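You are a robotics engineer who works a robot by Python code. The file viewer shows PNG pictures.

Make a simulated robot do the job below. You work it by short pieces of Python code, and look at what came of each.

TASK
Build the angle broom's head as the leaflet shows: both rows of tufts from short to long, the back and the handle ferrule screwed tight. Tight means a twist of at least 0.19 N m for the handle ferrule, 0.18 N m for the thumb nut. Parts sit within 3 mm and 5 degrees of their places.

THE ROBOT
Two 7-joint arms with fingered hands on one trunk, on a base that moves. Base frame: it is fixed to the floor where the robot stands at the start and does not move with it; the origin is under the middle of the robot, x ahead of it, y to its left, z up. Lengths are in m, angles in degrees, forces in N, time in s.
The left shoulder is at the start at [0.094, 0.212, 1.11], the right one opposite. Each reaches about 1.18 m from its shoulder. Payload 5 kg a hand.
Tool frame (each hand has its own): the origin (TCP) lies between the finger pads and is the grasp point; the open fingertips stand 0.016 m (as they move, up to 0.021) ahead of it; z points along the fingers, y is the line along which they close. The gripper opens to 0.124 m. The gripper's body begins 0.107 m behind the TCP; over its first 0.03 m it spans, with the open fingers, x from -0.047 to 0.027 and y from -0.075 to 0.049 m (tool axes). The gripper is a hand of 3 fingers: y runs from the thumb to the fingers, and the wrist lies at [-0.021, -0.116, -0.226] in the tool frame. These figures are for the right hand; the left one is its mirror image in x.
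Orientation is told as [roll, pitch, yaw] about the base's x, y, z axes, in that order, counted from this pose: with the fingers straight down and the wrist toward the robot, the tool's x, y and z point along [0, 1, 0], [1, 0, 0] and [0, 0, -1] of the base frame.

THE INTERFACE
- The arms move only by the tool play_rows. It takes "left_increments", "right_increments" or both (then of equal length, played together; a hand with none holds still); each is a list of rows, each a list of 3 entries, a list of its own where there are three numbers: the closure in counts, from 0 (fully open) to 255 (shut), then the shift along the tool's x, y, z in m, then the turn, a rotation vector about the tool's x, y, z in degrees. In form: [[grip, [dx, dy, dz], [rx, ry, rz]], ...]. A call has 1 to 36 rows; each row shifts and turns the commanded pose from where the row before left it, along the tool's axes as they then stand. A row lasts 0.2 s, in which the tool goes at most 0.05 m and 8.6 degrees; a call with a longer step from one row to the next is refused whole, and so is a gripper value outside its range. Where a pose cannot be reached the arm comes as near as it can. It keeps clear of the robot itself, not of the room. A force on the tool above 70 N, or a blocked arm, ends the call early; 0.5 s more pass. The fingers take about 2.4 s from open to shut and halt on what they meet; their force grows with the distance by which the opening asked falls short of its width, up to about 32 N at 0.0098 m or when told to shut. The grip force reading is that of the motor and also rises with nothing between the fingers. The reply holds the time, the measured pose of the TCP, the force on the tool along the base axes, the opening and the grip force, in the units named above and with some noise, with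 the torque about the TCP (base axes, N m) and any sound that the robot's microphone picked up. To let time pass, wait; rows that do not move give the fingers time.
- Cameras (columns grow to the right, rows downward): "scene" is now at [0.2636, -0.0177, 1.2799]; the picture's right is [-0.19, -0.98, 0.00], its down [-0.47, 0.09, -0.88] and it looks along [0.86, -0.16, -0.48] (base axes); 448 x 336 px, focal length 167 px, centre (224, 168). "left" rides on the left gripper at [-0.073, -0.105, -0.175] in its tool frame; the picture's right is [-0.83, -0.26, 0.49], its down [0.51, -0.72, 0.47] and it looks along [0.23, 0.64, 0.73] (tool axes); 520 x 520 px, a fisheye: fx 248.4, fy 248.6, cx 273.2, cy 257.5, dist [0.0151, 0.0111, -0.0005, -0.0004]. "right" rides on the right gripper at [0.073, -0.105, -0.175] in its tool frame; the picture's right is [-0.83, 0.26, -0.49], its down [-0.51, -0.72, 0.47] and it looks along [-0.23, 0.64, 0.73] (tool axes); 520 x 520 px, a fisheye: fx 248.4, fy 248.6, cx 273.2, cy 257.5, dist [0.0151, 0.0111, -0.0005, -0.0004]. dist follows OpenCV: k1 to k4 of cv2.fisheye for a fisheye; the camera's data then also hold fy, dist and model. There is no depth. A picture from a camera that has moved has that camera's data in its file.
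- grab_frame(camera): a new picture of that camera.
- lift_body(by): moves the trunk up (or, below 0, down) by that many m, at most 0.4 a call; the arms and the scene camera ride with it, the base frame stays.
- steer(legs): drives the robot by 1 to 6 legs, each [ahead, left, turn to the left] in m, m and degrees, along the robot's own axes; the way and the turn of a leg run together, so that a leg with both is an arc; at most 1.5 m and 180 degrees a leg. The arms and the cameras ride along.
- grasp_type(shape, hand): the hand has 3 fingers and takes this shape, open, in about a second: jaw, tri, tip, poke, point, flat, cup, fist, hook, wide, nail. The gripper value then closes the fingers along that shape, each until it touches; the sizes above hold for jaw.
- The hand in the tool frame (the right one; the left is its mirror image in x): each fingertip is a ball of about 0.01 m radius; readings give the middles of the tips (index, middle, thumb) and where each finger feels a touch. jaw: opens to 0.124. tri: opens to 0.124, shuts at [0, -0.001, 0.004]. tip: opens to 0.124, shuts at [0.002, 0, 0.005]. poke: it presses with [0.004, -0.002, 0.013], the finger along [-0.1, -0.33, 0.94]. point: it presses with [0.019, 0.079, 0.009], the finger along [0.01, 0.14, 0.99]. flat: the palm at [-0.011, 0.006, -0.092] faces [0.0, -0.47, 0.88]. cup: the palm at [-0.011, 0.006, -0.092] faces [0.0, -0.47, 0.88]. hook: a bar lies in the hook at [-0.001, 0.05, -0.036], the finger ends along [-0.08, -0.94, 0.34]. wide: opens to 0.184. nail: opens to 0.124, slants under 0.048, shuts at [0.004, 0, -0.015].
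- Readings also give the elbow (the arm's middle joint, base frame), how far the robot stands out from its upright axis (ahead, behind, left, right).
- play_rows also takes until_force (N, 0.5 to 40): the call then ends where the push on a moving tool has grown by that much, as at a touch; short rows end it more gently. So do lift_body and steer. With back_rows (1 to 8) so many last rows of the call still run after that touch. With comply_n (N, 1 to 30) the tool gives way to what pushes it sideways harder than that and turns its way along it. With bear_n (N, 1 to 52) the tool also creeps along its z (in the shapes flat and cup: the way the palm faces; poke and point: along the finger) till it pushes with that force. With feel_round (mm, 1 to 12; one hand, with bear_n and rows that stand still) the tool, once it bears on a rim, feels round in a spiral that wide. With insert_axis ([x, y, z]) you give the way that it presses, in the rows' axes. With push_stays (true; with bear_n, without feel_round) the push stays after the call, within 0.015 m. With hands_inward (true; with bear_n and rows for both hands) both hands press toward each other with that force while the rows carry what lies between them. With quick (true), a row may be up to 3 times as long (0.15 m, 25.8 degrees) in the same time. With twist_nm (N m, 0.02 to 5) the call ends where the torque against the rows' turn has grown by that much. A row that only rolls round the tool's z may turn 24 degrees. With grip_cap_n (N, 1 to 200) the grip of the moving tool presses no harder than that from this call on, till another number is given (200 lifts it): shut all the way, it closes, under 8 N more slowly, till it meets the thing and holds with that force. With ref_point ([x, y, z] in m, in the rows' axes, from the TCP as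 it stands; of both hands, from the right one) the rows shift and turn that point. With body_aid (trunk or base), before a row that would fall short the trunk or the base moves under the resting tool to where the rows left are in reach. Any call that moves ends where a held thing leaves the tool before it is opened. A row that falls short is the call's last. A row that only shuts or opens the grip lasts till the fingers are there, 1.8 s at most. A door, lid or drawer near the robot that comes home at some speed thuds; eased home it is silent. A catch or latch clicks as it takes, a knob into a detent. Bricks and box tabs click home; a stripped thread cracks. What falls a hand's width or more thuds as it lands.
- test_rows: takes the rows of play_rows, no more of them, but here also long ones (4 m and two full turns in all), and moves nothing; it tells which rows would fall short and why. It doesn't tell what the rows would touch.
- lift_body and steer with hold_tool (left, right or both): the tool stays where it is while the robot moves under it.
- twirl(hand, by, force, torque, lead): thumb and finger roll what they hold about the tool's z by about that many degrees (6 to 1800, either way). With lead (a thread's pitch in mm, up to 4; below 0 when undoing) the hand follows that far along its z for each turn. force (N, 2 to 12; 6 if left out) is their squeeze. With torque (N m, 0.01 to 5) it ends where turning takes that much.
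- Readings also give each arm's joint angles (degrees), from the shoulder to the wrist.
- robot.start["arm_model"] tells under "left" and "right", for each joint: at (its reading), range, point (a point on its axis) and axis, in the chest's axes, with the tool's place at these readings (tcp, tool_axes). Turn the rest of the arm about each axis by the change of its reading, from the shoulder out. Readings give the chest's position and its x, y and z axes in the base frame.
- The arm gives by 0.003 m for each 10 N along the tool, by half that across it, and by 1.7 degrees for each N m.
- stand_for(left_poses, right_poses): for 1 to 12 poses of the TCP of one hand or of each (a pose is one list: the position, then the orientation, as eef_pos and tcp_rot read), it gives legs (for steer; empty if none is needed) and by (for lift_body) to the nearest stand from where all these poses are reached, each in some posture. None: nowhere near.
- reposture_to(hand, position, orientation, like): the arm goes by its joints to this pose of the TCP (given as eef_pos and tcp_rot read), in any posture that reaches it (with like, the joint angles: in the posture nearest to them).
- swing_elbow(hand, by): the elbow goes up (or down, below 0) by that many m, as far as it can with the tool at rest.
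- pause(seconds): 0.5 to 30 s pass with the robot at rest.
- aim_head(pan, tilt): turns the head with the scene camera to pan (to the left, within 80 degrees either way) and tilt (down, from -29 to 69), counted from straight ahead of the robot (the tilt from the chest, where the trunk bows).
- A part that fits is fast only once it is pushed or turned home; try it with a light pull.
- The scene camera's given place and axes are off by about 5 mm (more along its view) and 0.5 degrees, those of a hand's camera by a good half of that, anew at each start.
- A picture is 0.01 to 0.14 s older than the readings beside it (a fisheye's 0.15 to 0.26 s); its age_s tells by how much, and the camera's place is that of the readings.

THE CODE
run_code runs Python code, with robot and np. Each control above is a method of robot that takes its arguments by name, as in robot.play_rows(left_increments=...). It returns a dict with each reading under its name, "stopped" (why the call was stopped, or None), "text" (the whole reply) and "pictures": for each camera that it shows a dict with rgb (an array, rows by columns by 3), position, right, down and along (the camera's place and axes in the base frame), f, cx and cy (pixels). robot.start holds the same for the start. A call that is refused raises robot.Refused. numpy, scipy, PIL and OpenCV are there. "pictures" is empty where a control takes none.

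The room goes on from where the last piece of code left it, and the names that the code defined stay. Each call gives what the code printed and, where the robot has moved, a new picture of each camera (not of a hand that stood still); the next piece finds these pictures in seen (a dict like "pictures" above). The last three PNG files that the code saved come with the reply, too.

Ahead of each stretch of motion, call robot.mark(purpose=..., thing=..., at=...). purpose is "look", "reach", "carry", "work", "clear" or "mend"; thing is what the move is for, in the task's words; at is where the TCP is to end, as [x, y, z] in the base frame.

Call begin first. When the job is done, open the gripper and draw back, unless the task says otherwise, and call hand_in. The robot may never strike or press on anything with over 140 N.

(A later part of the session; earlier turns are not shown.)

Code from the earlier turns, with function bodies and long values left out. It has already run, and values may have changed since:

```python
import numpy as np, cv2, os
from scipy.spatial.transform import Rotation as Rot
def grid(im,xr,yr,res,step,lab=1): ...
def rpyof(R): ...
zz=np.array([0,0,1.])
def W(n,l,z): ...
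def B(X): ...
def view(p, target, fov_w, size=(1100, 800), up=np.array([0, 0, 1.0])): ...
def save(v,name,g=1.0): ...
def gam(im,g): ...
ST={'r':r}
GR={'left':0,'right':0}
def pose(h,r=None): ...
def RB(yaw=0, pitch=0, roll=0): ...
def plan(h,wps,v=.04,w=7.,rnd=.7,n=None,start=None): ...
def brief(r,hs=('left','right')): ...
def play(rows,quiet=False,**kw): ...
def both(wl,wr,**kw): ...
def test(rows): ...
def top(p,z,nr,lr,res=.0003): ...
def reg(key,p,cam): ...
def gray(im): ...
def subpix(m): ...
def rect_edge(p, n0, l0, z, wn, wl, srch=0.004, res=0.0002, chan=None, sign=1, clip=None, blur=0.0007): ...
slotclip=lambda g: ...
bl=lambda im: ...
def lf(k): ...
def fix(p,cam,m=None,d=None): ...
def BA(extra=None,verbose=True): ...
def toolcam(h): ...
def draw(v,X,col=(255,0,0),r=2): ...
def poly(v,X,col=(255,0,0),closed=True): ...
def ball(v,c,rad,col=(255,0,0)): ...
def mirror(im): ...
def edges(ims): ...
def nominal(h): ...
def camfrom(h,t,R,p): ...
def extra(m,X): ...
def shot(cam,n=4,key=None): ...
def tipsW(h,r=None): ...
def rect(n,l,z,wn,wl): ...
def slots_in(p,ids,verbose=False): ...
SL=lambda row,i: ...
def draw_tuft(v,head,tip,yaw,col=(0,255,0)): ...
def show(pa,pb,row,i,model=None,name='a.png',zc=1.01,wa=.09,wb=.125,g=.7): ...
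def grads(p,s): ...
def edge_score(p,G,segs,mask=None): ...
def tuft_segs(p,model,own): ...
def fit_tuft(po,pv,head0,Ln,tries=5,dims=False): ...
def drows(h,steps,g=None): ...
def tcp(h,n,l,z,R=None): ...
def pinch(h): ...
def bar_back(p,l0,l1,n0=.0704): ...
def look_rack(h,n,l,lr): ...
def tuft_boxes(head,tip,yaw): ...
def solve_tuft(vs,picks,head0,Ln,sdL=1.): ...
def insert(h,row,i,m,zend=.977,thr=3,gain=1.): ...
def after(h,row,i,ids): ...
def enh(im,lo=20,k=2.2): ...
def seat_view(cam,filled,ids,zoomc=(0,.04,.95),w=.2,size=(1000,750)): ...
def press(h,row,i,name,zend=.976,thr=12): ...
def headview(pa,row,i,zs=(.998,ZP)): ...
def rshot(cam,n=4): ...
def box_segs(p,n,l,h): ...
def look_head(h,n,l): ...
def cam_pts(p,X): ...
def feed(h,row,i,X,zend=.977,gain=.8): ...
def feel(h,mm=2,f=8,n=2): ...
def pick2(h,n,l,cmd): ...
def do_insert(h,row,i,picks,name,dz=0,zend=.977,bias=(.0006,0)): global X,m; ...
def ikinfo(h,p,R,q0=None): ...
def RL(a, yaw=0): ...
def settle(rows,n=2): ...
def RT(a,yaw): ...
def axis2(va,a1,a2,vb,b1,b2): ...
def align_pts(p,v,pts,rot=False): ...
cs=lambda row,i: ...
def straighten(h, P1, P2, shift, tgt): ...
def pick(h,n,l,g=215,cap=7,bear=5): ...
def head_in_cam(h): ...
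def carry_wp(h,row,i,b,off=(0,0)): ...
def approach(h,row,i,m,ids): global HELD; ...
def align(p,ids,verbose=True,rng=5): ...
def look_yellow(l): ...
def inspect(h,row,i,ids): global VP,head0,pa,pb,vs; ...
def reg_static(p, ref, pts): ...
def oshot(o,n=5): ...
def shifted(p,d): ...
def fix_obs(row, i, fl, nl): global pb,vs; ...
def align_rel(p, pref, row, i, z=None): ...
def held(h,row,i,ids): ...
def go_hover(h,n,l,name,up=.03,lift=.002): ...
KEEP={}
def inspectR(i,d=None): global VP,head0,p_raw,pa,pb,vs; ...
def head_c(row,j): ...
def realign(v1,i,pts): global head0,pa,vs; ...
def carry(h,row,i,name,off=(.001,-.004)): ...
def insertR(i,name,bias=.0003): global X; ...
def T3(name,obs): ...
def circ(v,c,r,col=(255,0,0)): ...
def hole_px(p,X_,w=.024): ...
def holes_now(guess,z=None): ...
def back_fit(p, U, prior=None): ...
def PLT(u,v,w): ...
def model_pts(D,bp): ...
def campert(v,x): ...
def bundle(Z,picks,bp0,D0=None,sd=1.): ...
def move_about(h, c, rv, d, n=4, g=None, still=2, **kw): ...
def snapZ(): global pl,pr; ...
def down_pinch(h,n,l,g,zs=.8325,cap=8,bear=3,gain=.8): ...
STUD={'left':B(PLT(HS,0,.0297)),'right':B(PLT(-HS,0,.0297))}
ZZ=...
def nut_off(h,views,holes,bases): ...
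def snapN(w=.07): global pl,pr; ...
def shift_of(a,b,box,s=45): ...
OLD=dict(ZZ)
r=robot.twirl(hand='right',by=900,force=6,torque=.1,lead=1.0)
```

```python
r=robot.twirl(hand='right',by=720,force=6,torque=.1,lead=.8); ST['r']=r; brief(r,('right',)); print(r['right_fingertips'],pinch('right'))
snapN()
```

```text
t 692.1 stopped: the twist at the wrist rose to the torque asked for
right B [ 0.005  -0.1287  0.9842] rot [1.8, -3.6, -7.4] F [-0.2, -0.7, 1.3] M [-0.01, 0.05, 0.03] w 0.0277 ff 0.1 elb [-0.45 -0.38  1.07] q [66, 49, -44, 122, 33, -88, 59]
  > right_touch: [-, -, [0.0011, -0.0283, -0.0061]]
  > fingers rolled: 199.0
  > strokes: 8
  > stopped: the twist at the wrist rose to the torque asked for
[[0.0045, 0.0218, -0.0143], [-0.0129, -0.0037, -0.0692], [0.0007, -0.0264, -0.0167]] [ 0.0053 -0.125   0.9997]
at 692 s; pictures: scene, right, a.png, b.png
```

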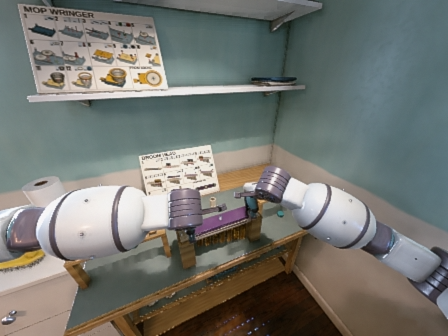

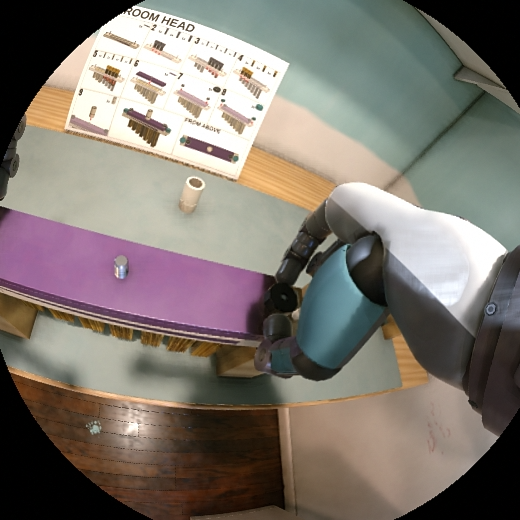

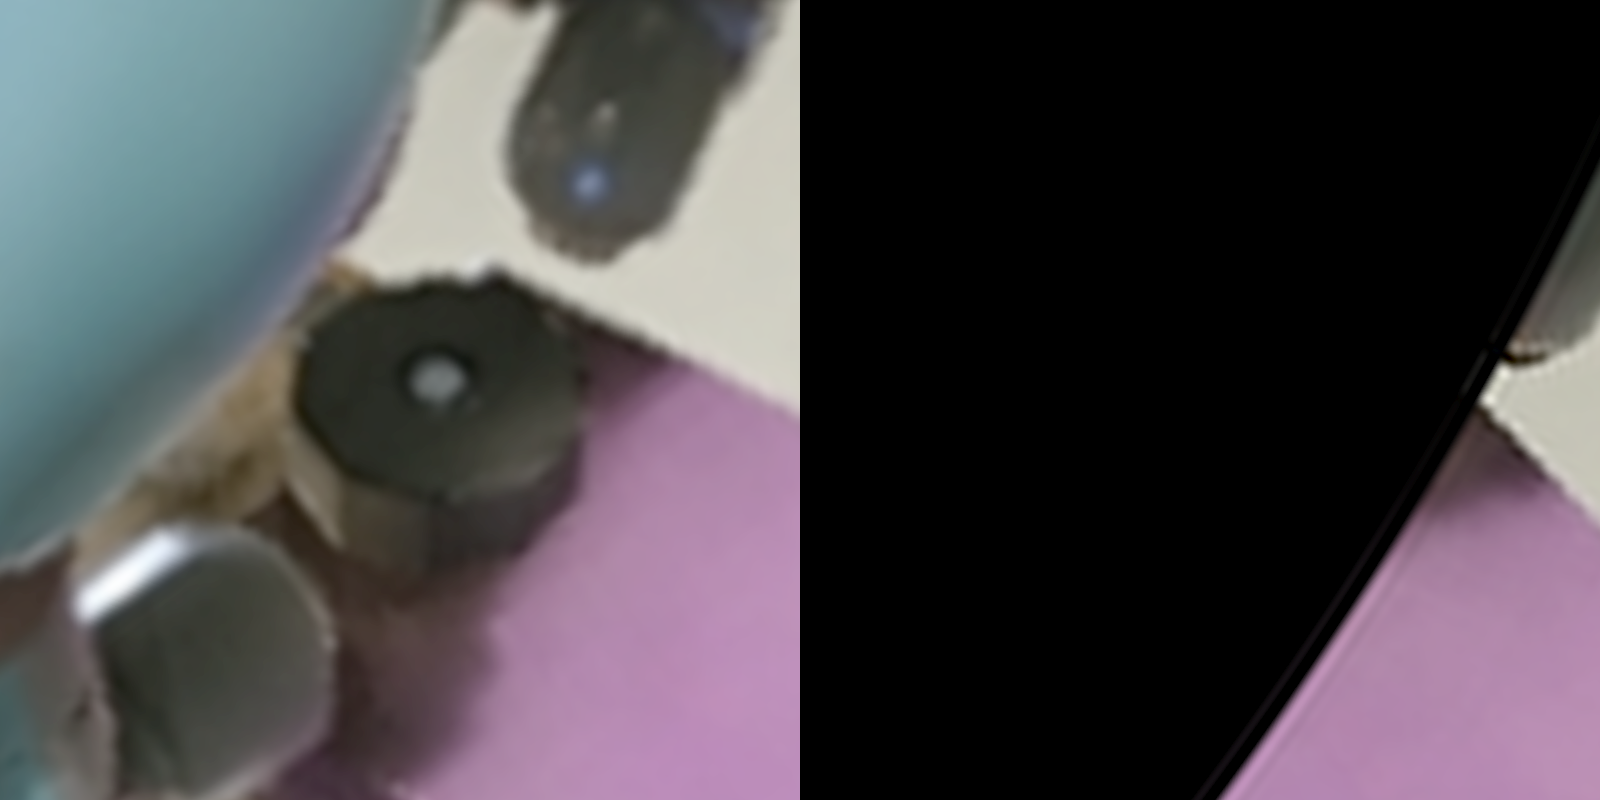

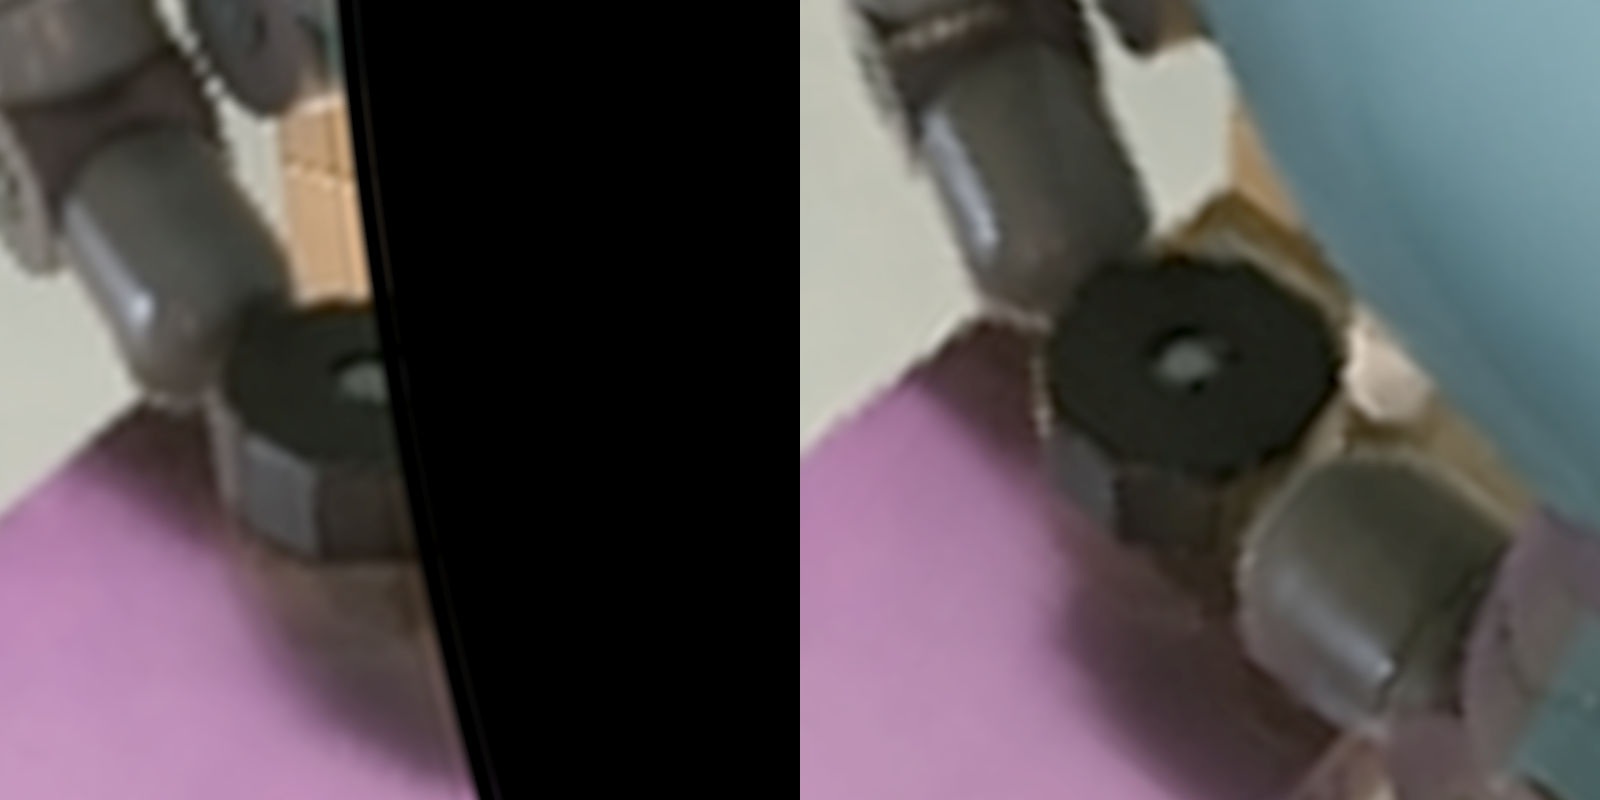

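```python
def moments(h,n=3):
    out=[]
    for i in range(n):
        r=robot.grab_frame(camera='scene')
        if h+'_moment' in r: out.append(r[h+'_moment'])
    return out
def axis_pt(h):
    t,R=pose(h); tc=ST['r'][h+'_touch']; pts=[x for x in tc if isinstance(x,(list,tuple)) and len(x)==3]
    return t+R@np.mean([pts[0],pts[-1]],0)
def turn_rows(h,c,deg,step,dz=0,g=255):
    t,R=pose(h); n=int(np.ceil(abs(deg)/step)); rows=[];Rp=R;pp=t
    for j in range(1,n+1):
        dR=Rot.from_rotvec(-zz*np.radians(deg*j/n)); Rj=dR.as_matrix()@R; pj=c+dR.apply(t-c)+zz*dz*j/n
        rows.append([g,(Rp.T@(pj-pp)).tolist(),np.degrees(Rot.from_matrix(Rp.T@Rj).as_rotvec()).tolist()]); Rp=Rj;pp=pj
    return rows
robot.mark(purpose='work',thing='the left thumb nut',at=tcp('left',STUD['left'][0],STUD['left'][1],1.0).tolist())
r=play({'left':drows('left',[(-.0015,-.0005,.0008)],180)+drows('left',[(-.0008,0,.0004)],200)+drows('left',[(0,0,0)]*2,255)},grip_cap_n=22); print(pinch('left'),r['left_touch'],r['left_mean force'])
print(moments('left'))
c=axis_pt('left'); print(B(c))
```

```text
t 694.4 stopped: None
left B [0.0051 0.1249 0.9852] rot [0.0, -4.4, 15.4] F [0.4, -0.6, 0.3] M [-0.03, -0.03, -0.02] w 0.0206 ff 22.1 elb [-0.08  0.58  1.22] q [104, 36, -92, 124, 40, -98, 102]
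  > left_touch: [[-0.0033, 0.0137, -0.0124], -, [-0.0029, -0.0121, -0.0173]]
  > right_touch: [-, -, [0.0014, -0.0271, -0.0056]]
  > left joints allow a turn about the tool's z of: [260.0, -70.0]
[0.0042 0.1209 1.0006] [[-0.0033, 0.0137, -0.0124], None, [-0.0029, -0.0121, -0.0173]] [0.19, 0.73, 0.66]
[]
[0.005  0.1218 1.0001]
at 694 s; pictures: scene, left
```

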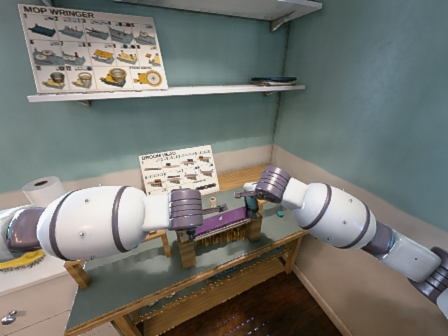

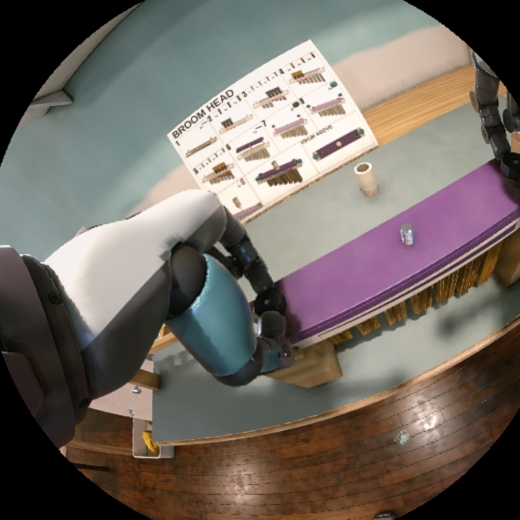

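```python
def nut_top(h,p_=None,name='a.png',z=1.0033):
    p_=p_ or rshot(h,6); s=STUD[h]; im=top(p_,z,(s[0]-.025,s[0]+.025),(s[1]-.025,s[1]+.025),.0001); return gam(im,.5)
before=nut_top('left')
r=play({'left':turn_rows('left',c,75,2.5)},twist_nm=.25); print(r['left_touch'],r['left_fingertips'])
after=nut_top('left'); save(np.hstack([before,after]),'a.png')
```

```text
t 696.3 stopped: stopped in row 6 (left hand): the torque grew by the amount asked; the commanded pose is now the measured one
left B [0.0044 0.1275 0.9854] rot [0.2, -4.0, 4.9] F [1.6, 1.7, -0.6] M [0.0, -0.01, 0.25] w 0.0196 ff 22.2 elb [-0.09  0.6   1.23] q [104, 39, -92, 125, 39, -90, 93]
  > left_touch: [[-0.0063, 0.0128, -0.0148], -, [-0.0043, -0.0121, -0.0173]]
  > right_touch: [-, -, [0.0054, -0.0163, -0.0137]]
  > left joints allow a turn about the tool's z of: [250.0, -80.0]
  > stopped in row 6 (left hand): the torque grew by the amount asked; the commanded pose is now the measured one
[[-0.0063, 0.0128, -0.0148], None, [-0.0043, -0.0121, -0.0173]] [[-0.0054, 0.0205, -0.0152], [0.0123, -0.0033, -0.0706], [-0.0065, -0.0197, -0.0162]]
at 696 s; pictures: scene, left, a.png
```

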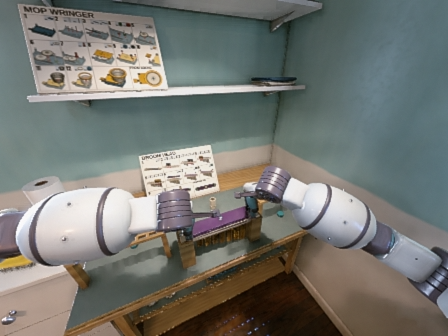

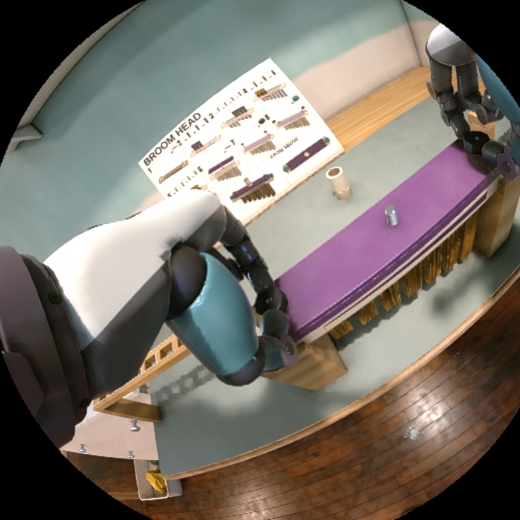

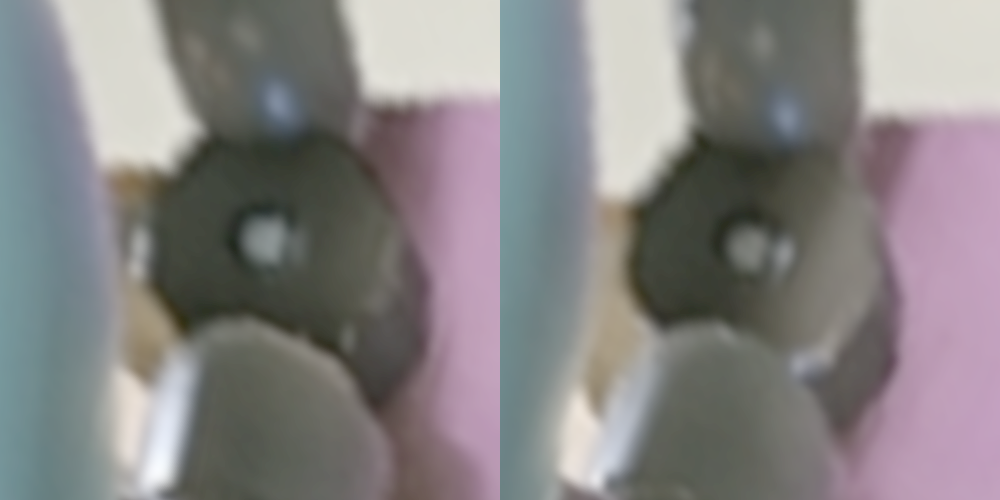

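```python
def read_torque(h,n=2):
    out=[]
    for i in range(n):
        r=robot.pause(seconds=.5); ST['r']=r; t,R=pose(h); c=axis_pt(h); F=np.array(r[h+'_mean force'] if r.get(h+'_mean force') else r[h+'_wrist_force'])
        out.append(round(r[h+'_moment'][2]-np.cross(c-t,F)[2],3))
    print('torque about the axis',out,np.mean(out).round(3),'F',F); return np.mean(out)
tq=read_torque('left',3)
```

```text
torque about the axis [np.float64(0.213), np.float64(0.193), np.float64(0.241)] 0.216 F [ 1.81  1.42 -0.12]
at 698 s; pictures: scene
```

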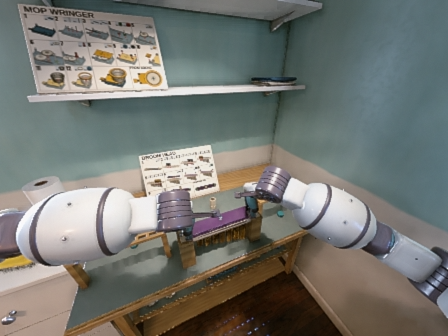

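```python
r=play({'left':settle(turn_rows('left',axis_pt('left'),6,1.5),1)},twist_nm=.08); print(r['left_touch'])
tq=read_torque('left',2)
after2=nut_top('left'); save(np.hstack([before,after,after2]),'a.png')
```

```text
t 699.0 stopped: stopped in row 4 (left hand): the torque grew by the amount asked; the commanded pose is now the measured one
left B [0.0046 0.1276 0.9854] rot [0.4, -3.9, 2.7] F [1.5, -0.8, -0.2] M [0.0, -0.01, 0.19] w 0.0196 ff 21.2 elb [-0.09  0.61  1.23] q [104, 40, -92, 126, 39, -88, 91]
  > left_touch: [[-0.0061, 0.0132, -0.0155], -, [-0.004, -0.0117, -0.0177]]
  > right_touch: [-, -, [0.0063, -0.0159, -0.0161]]
  > left joints allow a turn about the tool's z of: [250.0, -80.0]
  > stopped in row 4 (left hand): the torque grew by the amount asked; the commanded pose is now the measured one
[[-0.0061, 0.0132, -0.0155], None, [-0.004, -0.0117, -0.0177]]
torque about the axis [np.float64(0.166), np.float64(0.184)] 0.175 F [ 0.95 -0.88 -0.29]
at 700 s; pictures: scene, a.png
```

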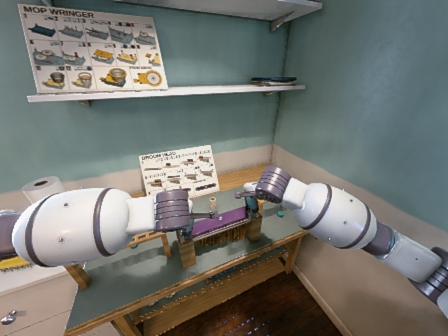

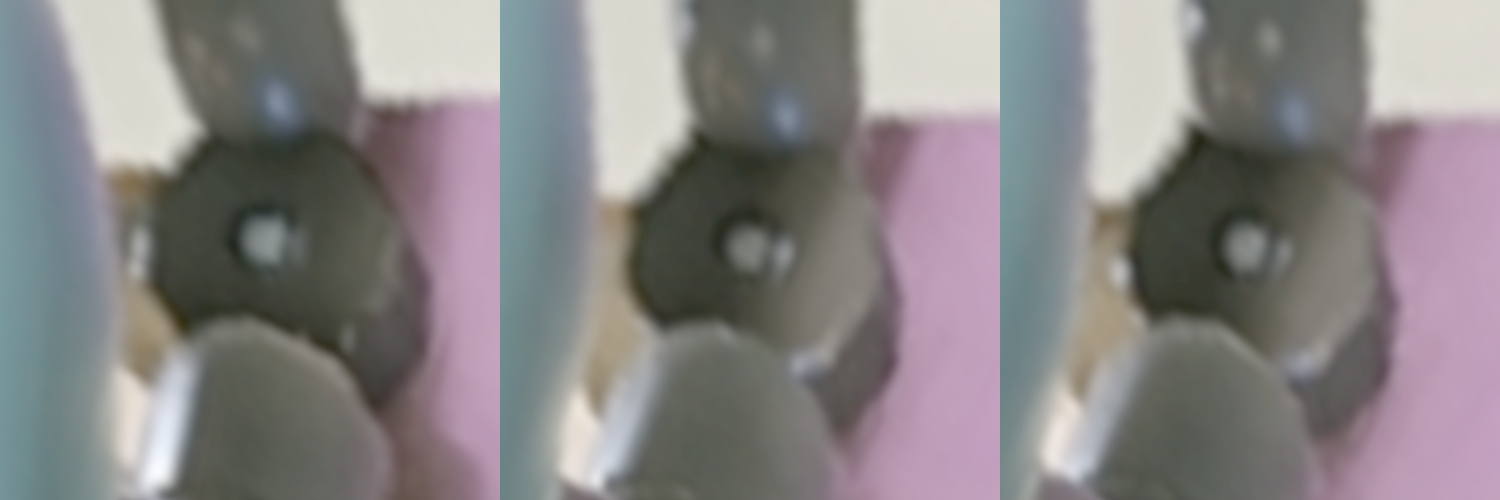

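```python
r=play({'left':settle(turn_rows('left',axis_pt('left'),4,1.4),2)}); print(r['left_touch'])
tq=read_torque('left',2)
```

```text
t 701.0 stopped: None
left B [0.005  0.1278 0.9853] rot [0.6, -3.8, -1.4] F [4.2, 0.0, 0.0] M [-0.02, 0.02, 0.37] w 0.0202 ff 21.9 elb [-0.09  0.62  1.23] q [104, 41, -92, 126, 39, -85, 87]
  > left_touch: [[-0.0072, 0.0144, -0.0143], -, [-0.003, -0.0116, -0.0171]]
  > right_touch: [-, -, [0.0046, -0.0168, -0.0154]]
  > left joints allow a turn about the tool's z of: [250.0, -90.0]
[[-0.0072, 0.0144, -0.0143], None, [-0.003, -0.0116, -0.0171]]
torque about the axis [np.float64(0.342), np.float64(0.299)] 0.32 F [4.16 0.29 0.08]
at 702 s; pictures: scene, left
```

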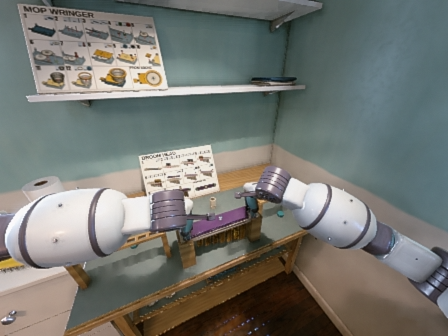

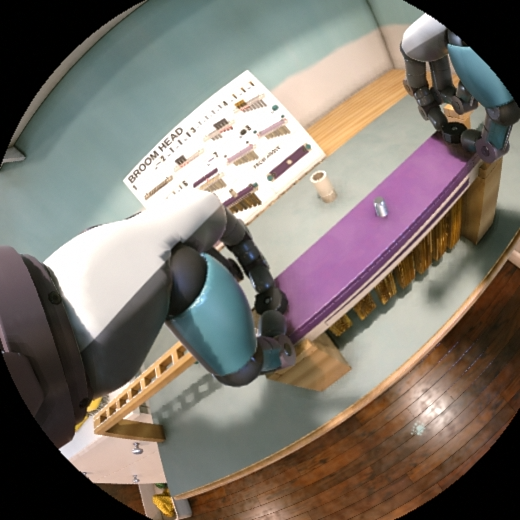

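```python
robot.mark(purpose='clear',thing='the left thumb nut',at=tcp('left',STUD['left'][0],STUD['left'][1],1.03).tolist())
r=play({'left':drows('left',[(0,0,0)],182)+drows('left',[(0,0,.003),(0,0,.006),(0,0,.006),(0,0,.003)],176)},quiet=True)
robot.mark(purpose='work',thing='the right thumb nut',at=tcp('right',STUD['right'][0],STUD['right'][1],1.0).tolist())
r=play({'right':drows('right',[(-.001,0,.0012)],200)+drows('right',[(0,0,0)]*2,255)},grip_cap_n=22); print(pinch('right'),r['right_touch'],r['right_mean force'])
if r['right_touch'][0] and r['right_touch'][2]:
    r=play({'right':turn_rows('right',axis_pt('right'),50,2.5)},twist_nm=.25); print(r['right_touch'],r['right_fingertips'])
    tq=read_torque('right',2)
```

```text
t 705.8 stopped: None
right B [ 0.0027 -0.127   0.9848] rot [1.7, -3.7, -7.4] F [-0.1, -0.9, 0.7] M [0.01, 0.02, 0.03] w 0.0206 ff 9.5 elb [-0.45 -0.38  1.06] q [66, 49, -44, 122, 33, -88, 59]
  > right_touch: [[0.005, 0.0127, -0.0148], -, [0.0058, -0.0147, -0.0158]]
  > right joints allow a turn about the tool's z of: [100.0, -230.0]
[ 0.0029 -0.1234  1.0003] [[0.005, 0.0127, -0.0148], None, [0.0058, -0.0147, -0.0158]] [0.1, -0.9, -0.14]
t 713.0 stopped: None
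right B [-0.0017 -0.1258  0.9848] rot [1.6, -3.5, -56.8] F [0.0, -1.7, -0.4] M [-0.03, -0.01, 0.24] w 0.0189 ff 22.5 elb [-0.34 -0.37  1.18] q [93, 44, -78, 116, 40, -115, 117]
  > right_touch: [[0.0048, 0.012, -0.0148], -, [0.005, -0.0132, -0.0157]]
  > right joints allow a turn about the tool's z of: [50.0, -280.0]
[[0.0048, 0.012, -0.0148], None, [0.005, -0.0132, -0.0157]] [[0.0049, 0.0183, -0.015], [-0.0129, -0.0026, -0.0712], [0.0045, -0.0207, -0.0177]]
torque about the axis [np.float64(0.231), np.float64(0.218)] 0.224 F [-0.69 -0.13  0.08]
at 714 s; pictures: scene, right, left
```

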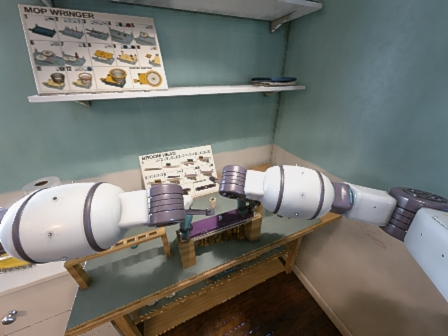

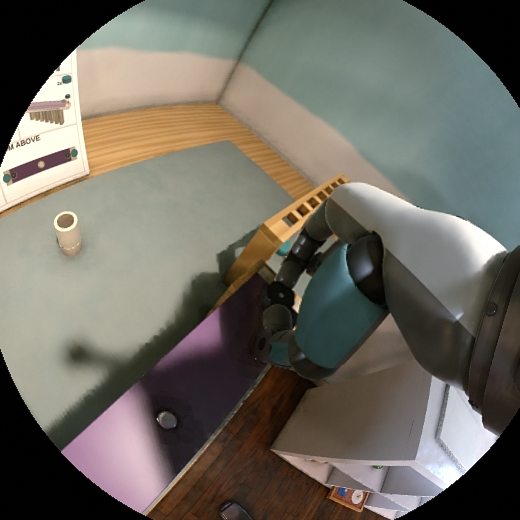

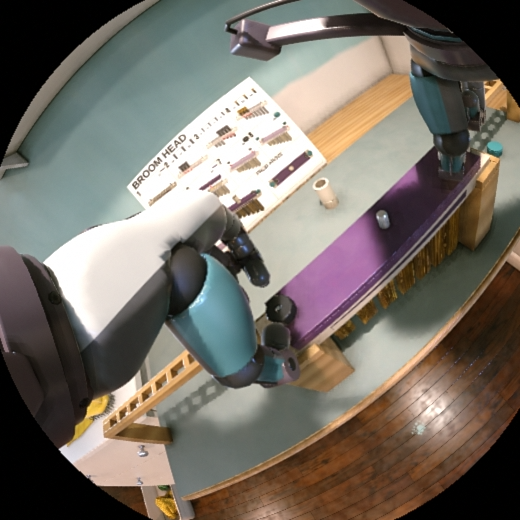

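```python
rows=settle(turn_rows('right',axis_pt('right'),3,1.0),2); test({'right':rows})
r=play({'right':rows}); print(r['right_touch'])
tq=read_torque('right',2)
```

```text
every row is in reach
right fingertips at the last pose, as now bent (base frame): [[0.856, -0.451, 1.002], [0.827, -0.44, 1.056], [0.836, -0.418, 1.002]]
t 715.8 stopped: None
right B [-0.0017 -0.1257  0.9851] rot [1.6, -3.9, -59.6] F [-3.5, 0.5, -0.7] M [-0.01, -0.03, 0.23] w 0.0187 ff 22.2 elb [-0.33 -0.37  1.2 ] q [98, 44, -83, 115, 44, -115, 122]
  > right_touch: [[0.0039, 0.012, -0.0142], -, [0.005, -0.0128, -0.016]]
  > right joints allow a turn about the tool's z of: [40.0, -290.0]
[[0.0039, 0.012, -0.0142], None, [0.005, -0.0128, -0.016]]
torque about the axis [np.float64(0.163), np.float64(0.193)] 0.178 F [-1.98  0.02  0.39]
at 717 s; pictures: scene
```

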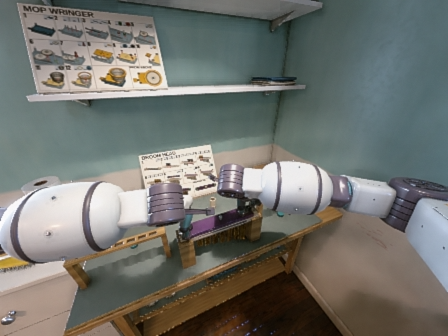

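```python
old=ZZ['rR']['rgb']; p_=rshot('right',10)
v=view(p_,PLT(-.125,0,.027),.07,(800,800))
save(np.hstack([gam(old,.5),gam(v['rgb'],.5)]),'a.png')
pl=rshot('left',10)
a=view(pl,PLT(-.123,0,.022),.06,(800,800)); b_=view(pl,PLT(.123,0,.022),.06,(800,800))
save(np.hstack([gam(a['rgb'],.55),gam(b_['rgb'],.55)]),'b.png')
```

```text
at 717 s; pictures: a.png, b.png
```

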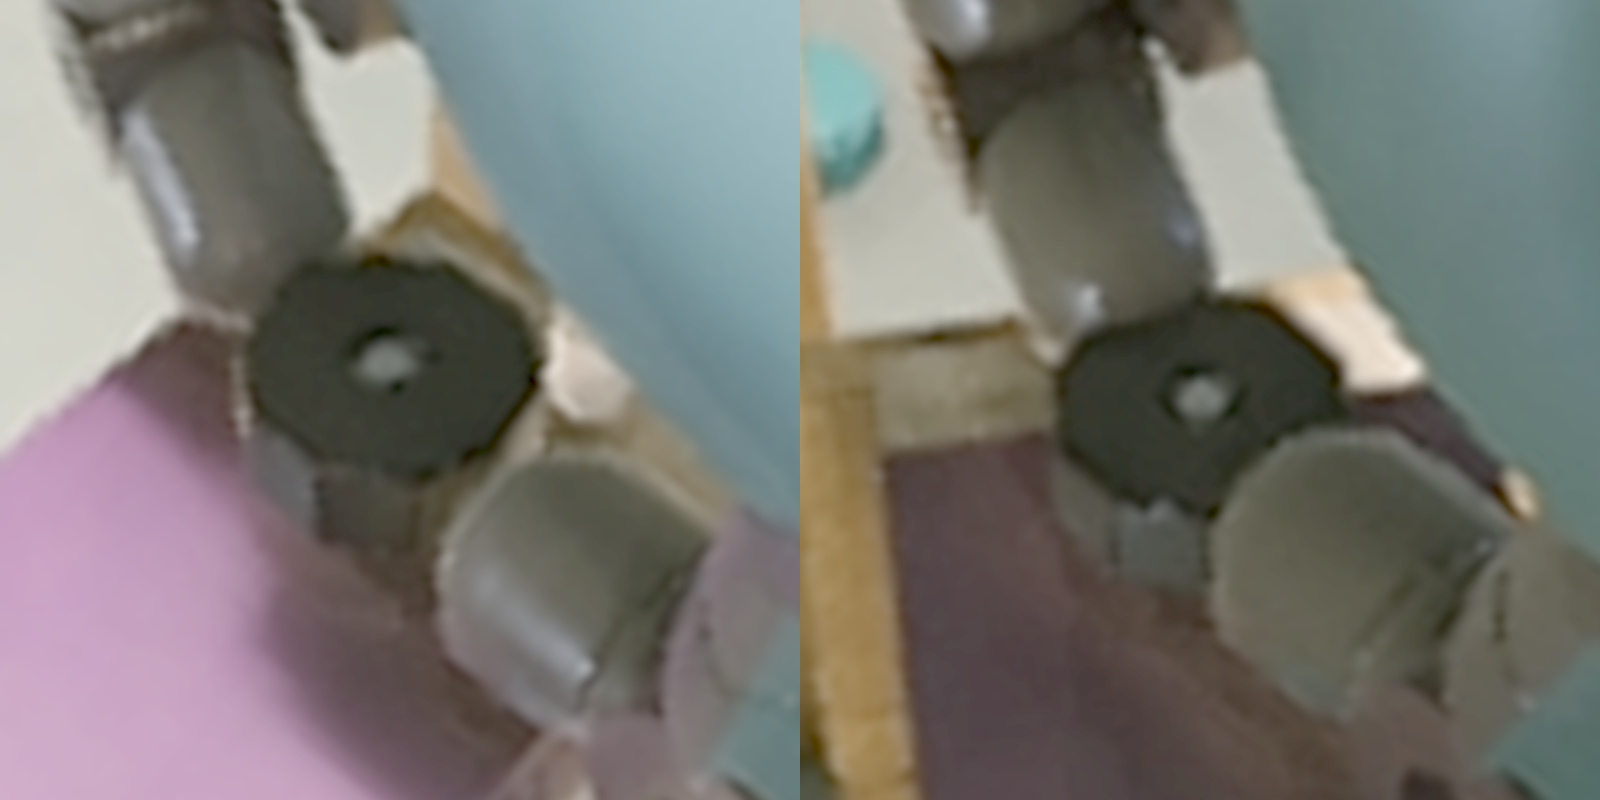

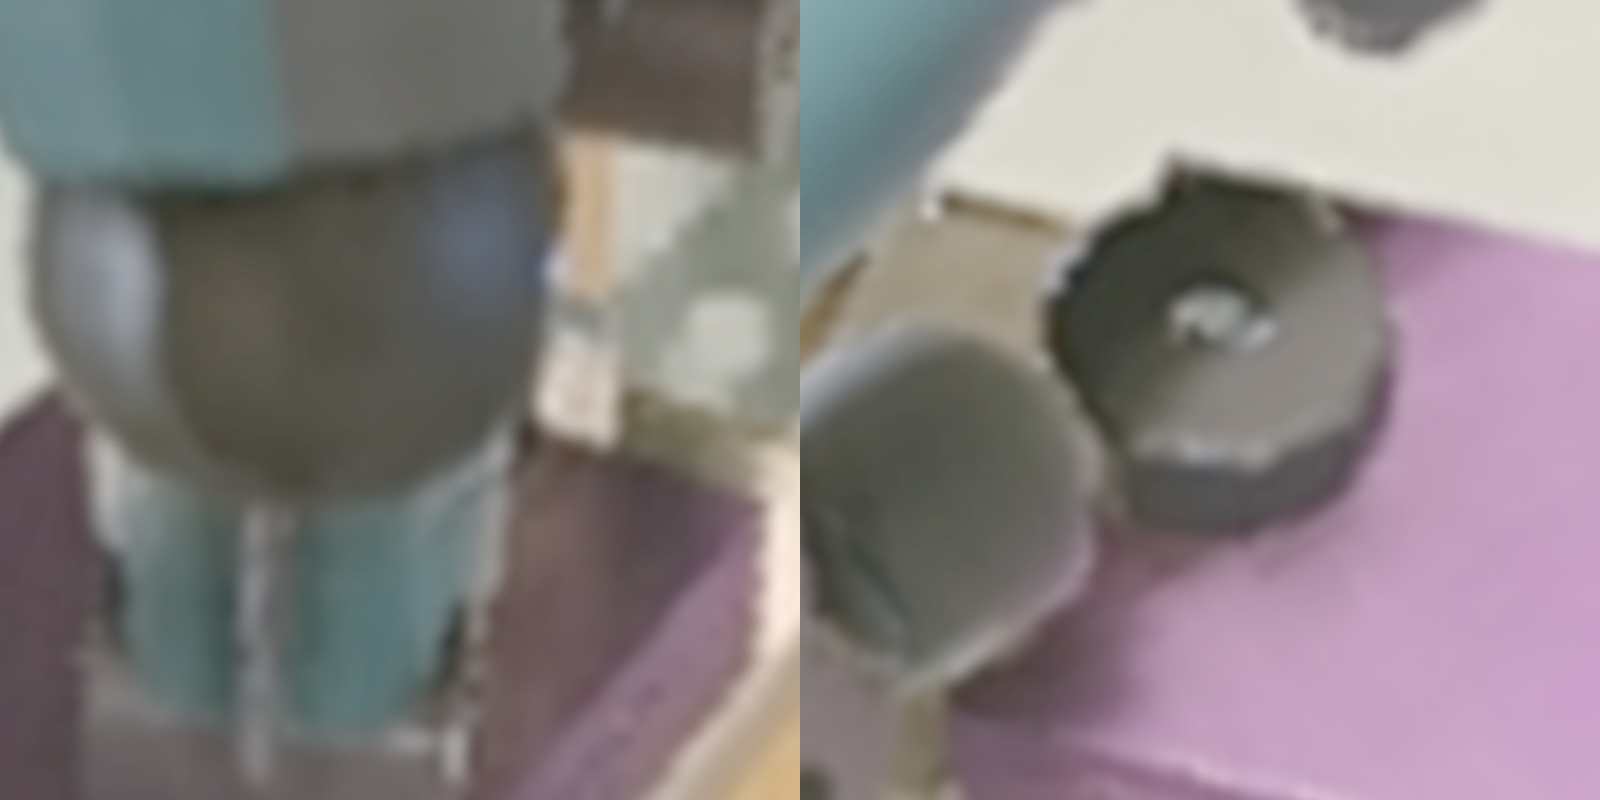

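```python
c=axis_pt('right'); print(B(c))
rows=drows('right',[(0,0,0)],186)
r=play({'right':rows},quiet=True)
rows=turn_rows('right',c,-72,8,dz=.001,g=186); test({'right':rows})
r=play({'right':settle(rows,1)}); print(pinch('right'))
p_=rshot('right',6); im=nut_top('right',p_); save(grid(im,(STUD['right'][0]-.025,STUD['right'][0]+.025),(STUD['right'][1]-.025,STUD['right'][1]+.025),.0001,.005),'a.png')
```

```text
[ 0.0012 -0.1221  1.0012]
every row is in reach
right fingertips at the last pose, as now bent (base frame): [[0.874, -0.43, 1.004], [0.844, -0.455, 1.043], [0.82, -0.442, 1.002]]
t 721.3 stopped: None
right B [ 0.0037 -0.1266  0.9867] rot [1.6, -4.0, 11.7] F [-0.5, -0.3, -0.1] M [0.02, 0.02, 0.0] w 0.034 ff 0.1 elb [-0.46 -0.44  1.25] q [102, 62, -89, 120, 49, -58, 58]
  > right joints allow a turn about the tool's z of: [120.0, -210.0]
[ 0.0027 -0.1231  1.0022]
at 721 s; pictures: scene, right, a.png
```

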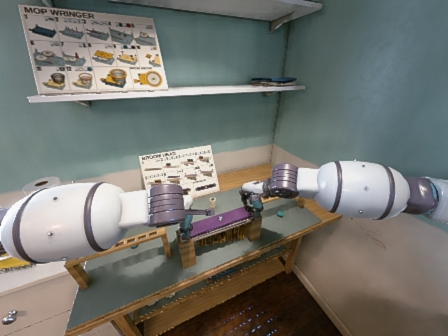

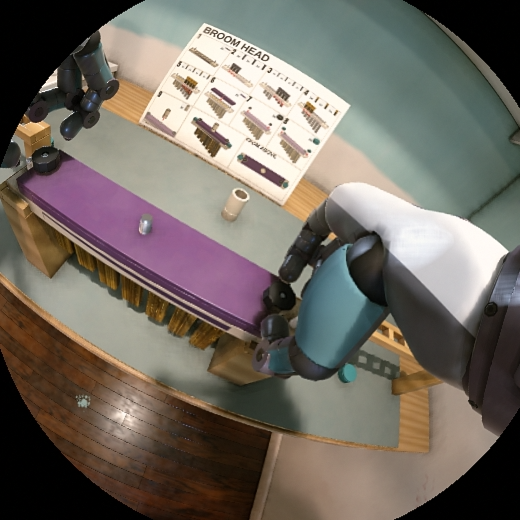

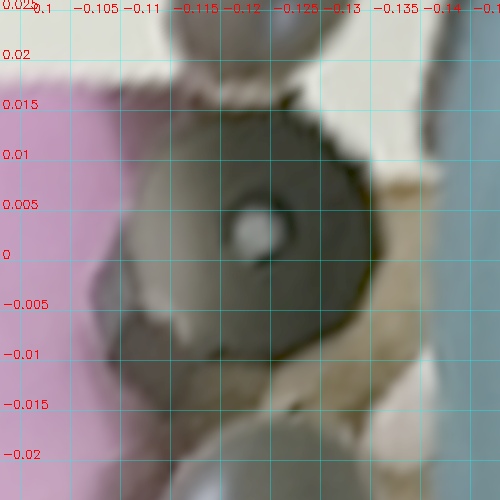

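```python
r=play({'right':drows('right',[(0,-.0005,-.0018)],200)+drows('right',[(0,0,0)]*4,255)},grip_cap_n=24); print(pinch('right'),r['right_touch'],r['right_mean force'])
before=nut_top('right')
if r['right_touch'][0] and r['right_touch'][2]:
    r=play({'right':turn_rows('right',axis_pt('right'),45,2.5)},twist_nm=.3); print(r['right_touch'],r['right_fingertips'])
    tq=read_torque('right',2)
after=nut_top('right'); save(np.hstack([before,after]),'a.png')
```

```text
t 723.0 stopped: None
right B [ 0.0043 -0.1291  0.9836] rot [1.6, -4.1, 11.5] F [0.6, -2.3, 0.2] M [0.02, -0.03, -0.04] w 0.0201 ff 24.5 elb [-0.46 -0.44  1.25] q [102, 62, -89, 120, 49, -58, 58]
  > right_touch: [[0.0065, 0.0136, -0.0155], -, [0.0063, -0.0143, -0.0156]]
  > right joints allow a turn about the tool's z of: [120.0, -210.0]
[ 0.0032 -0.1255  0.9991] [[0.0065, 0.0136, -0.0155], None, [0.0063, -0.0143, -0.0156]] [0.86, -0.84, 0.13]
t 728.1 stopped: None
right B [ 0.0004 -0.1276  0.9833] rot [1.7, -3.5, -32.6] F [4.5, -2.5, 1.6] M [0.06, 0.07, 0.31] w 0.019 ff 24.0 elb [-0.38 -0.4   1.22] q [101, 52, -87, 121, 40, -95, 101]
  > right_touch: [[0.0036, 0.0128, -0.0154], -, [0.0032, -0.0129, -0.0173]]
  > right joints allow a turn about the tool's z of: [70.0, -260.0]
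[[0.0036, 0.0128, -0.0154], None, [0.0032, -0.0129, -0.0173]] [[0.0062, 0.0181, -0.0146], [-0.0123, -0.0021, -0.0711], [0.0019, -0.0199, -0.0176]]
torque about the axis [np.float64(0.294), np.float64(0.316)] 0.305 F [ 4.81 -2.62  1.12]
at 729 s; pictures: scene, right, a.png
```

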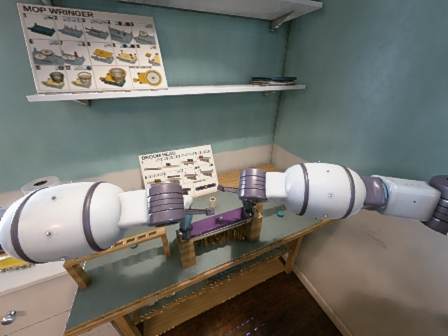

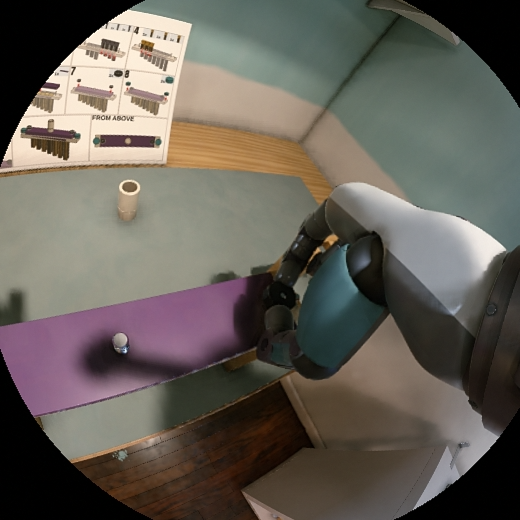

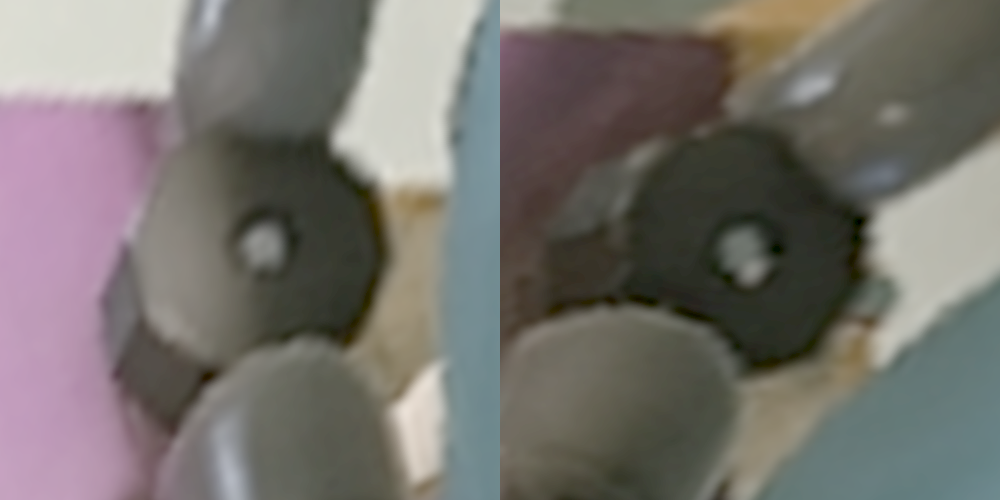

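```python
CT={'right':np.array([.002,0,.005]),'left':np.array([-.002,0,.005])}
def RT(psi,tau=0,pit=0):
    # yaw psi against the bench; tau leans the hand's body toward tool +x
    R=RB(psi,pitch=pit); return R@Rot.from_rotvec([0,-np.radians(tau),0]).as_matrix()
def tcpT(h,n,l,z,R): return W(n,l,z)-R@CT[h]
def pinchT(h): t,R=pose(h); return B(t+R@CT[h])
RCR=RT(-90,-22); RCL=RT(-30)
bz=lambda R,p:(B(W(0,0,0)+R@np.array(p))).round(3)
print('wrist',bz(RCR,[-.023,-.116,-.231]),'cam',bz(RCR,[.071,-.105,-.18]),'palm',bz(RCR,[.025,0,-.115]))
q=ikinfo('right',tcpT('right',-.015,-.351,1.0,RCR),RCR); q=ikinfo('right',tcpT('right',-.015,-.351,.86,RCR),RCR,q); q=ikinfo('right',tcpT('right',.04,-.351,.843,RCR),RCR,q)
q=ikinfo('left',tcpT('left',.15,.337,.843,RCL),RCL)
robot.mark(purpose='clear',thing='the right thumb nut',at=W(-.02,-.19,1.04).tolist())
r=play({'right':drows('right',[(0,0,0)],184)},quiet=True)
t,R=pose('right'); b=B(t); tl,Rl=pose('left'); bl=B(tl)
wpR=[(W(b[0],b[1],1.005),R,176,.012),(W(-.012,-.17,1.04),RT(-52,-4),150,.025)]
wpL=[(W(bl[0],bl[1],1.018),Rl,170,.012),(W(.045,.185,1.045),RT(-20),150,.025)]
n_=max(len(plan('right',wpR,rnd=.5)),len(plan('left',wpL,rnd=.5)))
rows={'right':plan('right',wpR,rnd=.5,n=n_),'left':plan('left',wpL,rnd=.5,n=n_)}; test(rows)
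r=play(rows)
```

```text
wrist [-0.108  0.116  0.206] cam [-0.002  0.105  0.193] palm [-0.02   0.     0.116]
[ 94.  67. -78. 115.  39. -94. 131.] 0.0 [-0.51 -0.45  1.23]
[ 70.  62. -65. 109.  26. -88. 132.] 0.0 [-0.51 -0.43  1.13]
[ 65.  54. -56. 100.  21. -88. 125.] 0.0 [-0.48 -0.4   1.08]
[ 83.  60. -79. 104.  51. -48.  36.] 0.0 [-0.21  0.76  1.16]
every row is in reach
left fingertips at the last pose, as now bent (base frame): [[0.85, -0.132, 1.06], [0.819, -0.11, 1.102], [0.791, -0.123, 1.062]]
right fingertips at the last pose, as now bent (base frame): [[0.863, -0.499, 1.054], [0.826, -0.494, 1.096], [0.819, -0.464, 1.056]]
t 733.4 stopped: None
right B [-0.0124 -0.1706  1.0387] rot [4.2, 0.0, -40.7] F [0.4, -0.2, -0.2] M [0.0, 0.02, -0.02] w 0.0502 ff 0.1 elb [-0.42 -0.42  1.24] q [103, 56, -82, 121, 48, -98, 102]
left B [0.0445 0.1874 1.0463] rot [-0.3, -0.4, -7.4] F [-0.2, 0.5, 0.3] M [0.0, -0.07, 0.0] w 0.0505 ff 0.0 elb [-0.13  0.69  1.27] q [109, 50, -88, 123, 53, -76, 70]
  > left joints allow a turn about the tool's z of: [230.0, -130.0]
  > right joints allow a turn about the tool's z of: [70.0, -260.0]
at 733 s; pictures: scene, right, left
```

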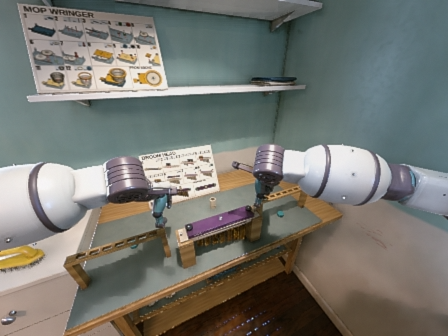

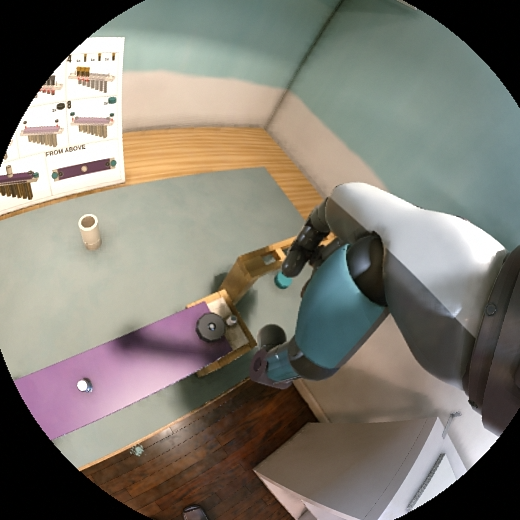

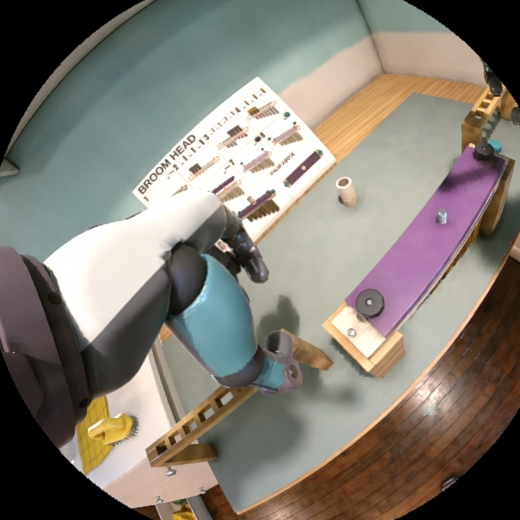

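```python
KEEP['l_c0']=rshot('left',8); KEEP['r_c0']=rshot('right',8)
robot.mark(purpose='reach',thing='the teal caps',at=tcpT('right',.04,-.351,.844,RCR).tolist())
for h in ('left','right'):
    r=robot.grasp_type(shape='tip',hand=h); ST['r']=r; GR[h]=0
print(r['left_fingertips'],r['right_fingertips'])
wpR=[(tcpT('right',-.028,-.31,1.02,RT(-80,-16)),RT(-80,-16),90,.03),(tcpT('right',-.028,-.351,.96,RCR),RCR,150,.03),(tcpT('right',-.02,-.351,.865,RCR),RCR,155,.022)]
wpL=[(tcpT('left',.14,.30,1.03,RCL),RCL,110,.03),(tcpT('left',.162,.337,.985,RCL),RCL,155,.022),(tcpT('left',.158,.337,.92,RCL),RCL,155,.016)]
n_=max(len(plan('right',wpR)),len(plan('left',wpL)))
rows={'right':settle(plan('right',wpR,n=n_),2),'left':settle(plan('left',wpL,n=n_),2)}
t_=robot.test_rows(left_increments=rows['left'],right_increments=rows['right'])['text']; print(n_,t_)
if t_.startswith('every'):
    r=play(rows); print(r['left_fingertips'],r['right_fingertips'],pinchT('left'),pinchT('right'))
    pl=rshot('left',8); pr=rshot('right',8)
    va=view(pl,W(.15,.337,.846),.10,(800,800)); vb=view(pr,W(.04,-.351,.846),.10,(800,800))
    save(np.hstack([va['rgb'],vb['rgb']]),'a.png',.7)
```

```text
[[-0.0009, 0.0712, 0.0031], [0.0129, -0.0038, -0.0571], [-0.0005, -0.0718, 0.0022]] [[0.0, 0.0681, 0.0041], [-0.0131, -0.0041, -0.057], [0.0008, -0.0706, 0.0025]]
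15 every row is in reach
left fingertips at the last pose, as now bent (base frame): [[0.967, 0.026, 0.92], [0.901, 0.062, 0.98], [0.831, 0.07, 0.922]]
right fingertips at the last pose, as now bent (base frame): [[0.885, -0.73, 0.866], [0.835, -0.666, 0.918], [0.855, -0.593, 0.868]]
t 738.8 stopped: None
right B [-0.0256 -0.3511  0.8702] rot [22.3, -0.2, -77.3] F [0.7, 0.0, 0.1] M [0.0, 0.0, 0.0] w 0.0493 ff 0.1 elb [-0.5  -0.45  1.19] q [86, 65, -85, 110, 31, -85, 139]
left B [0.1578 0.3371 0.9236] rot [0.1, 0.6, -17.5] F [0.9, -0.3, 0.1] M [-0.01, -0.02, -0.01] w 0.0502 ff 0.1 elb [-0.19  0.76  1.23] q [100, 61, -91, 106, 59, -49, 38]
  > left joints allow a turn about the tool's z of: [190.0, -140.0]
  > right joints allow a turn about the tool's z of: [60.0, -360.0]
[[0.0001, 0.035, 0.0049], [0.0129, -0.0044, -0.0559], [-0.0001, -0.0361, 0.0039]] [[0.0012, 0.0327, 0.0051], [-0.0129, -0.0045, -0.055], [-0.0002, -0.0358, 0.004]] [0.1567 0.3354 0.9186] [-0.0218 -0.3511  0.8663]
at 739 s; pictures: scene, right, left, a.png
```

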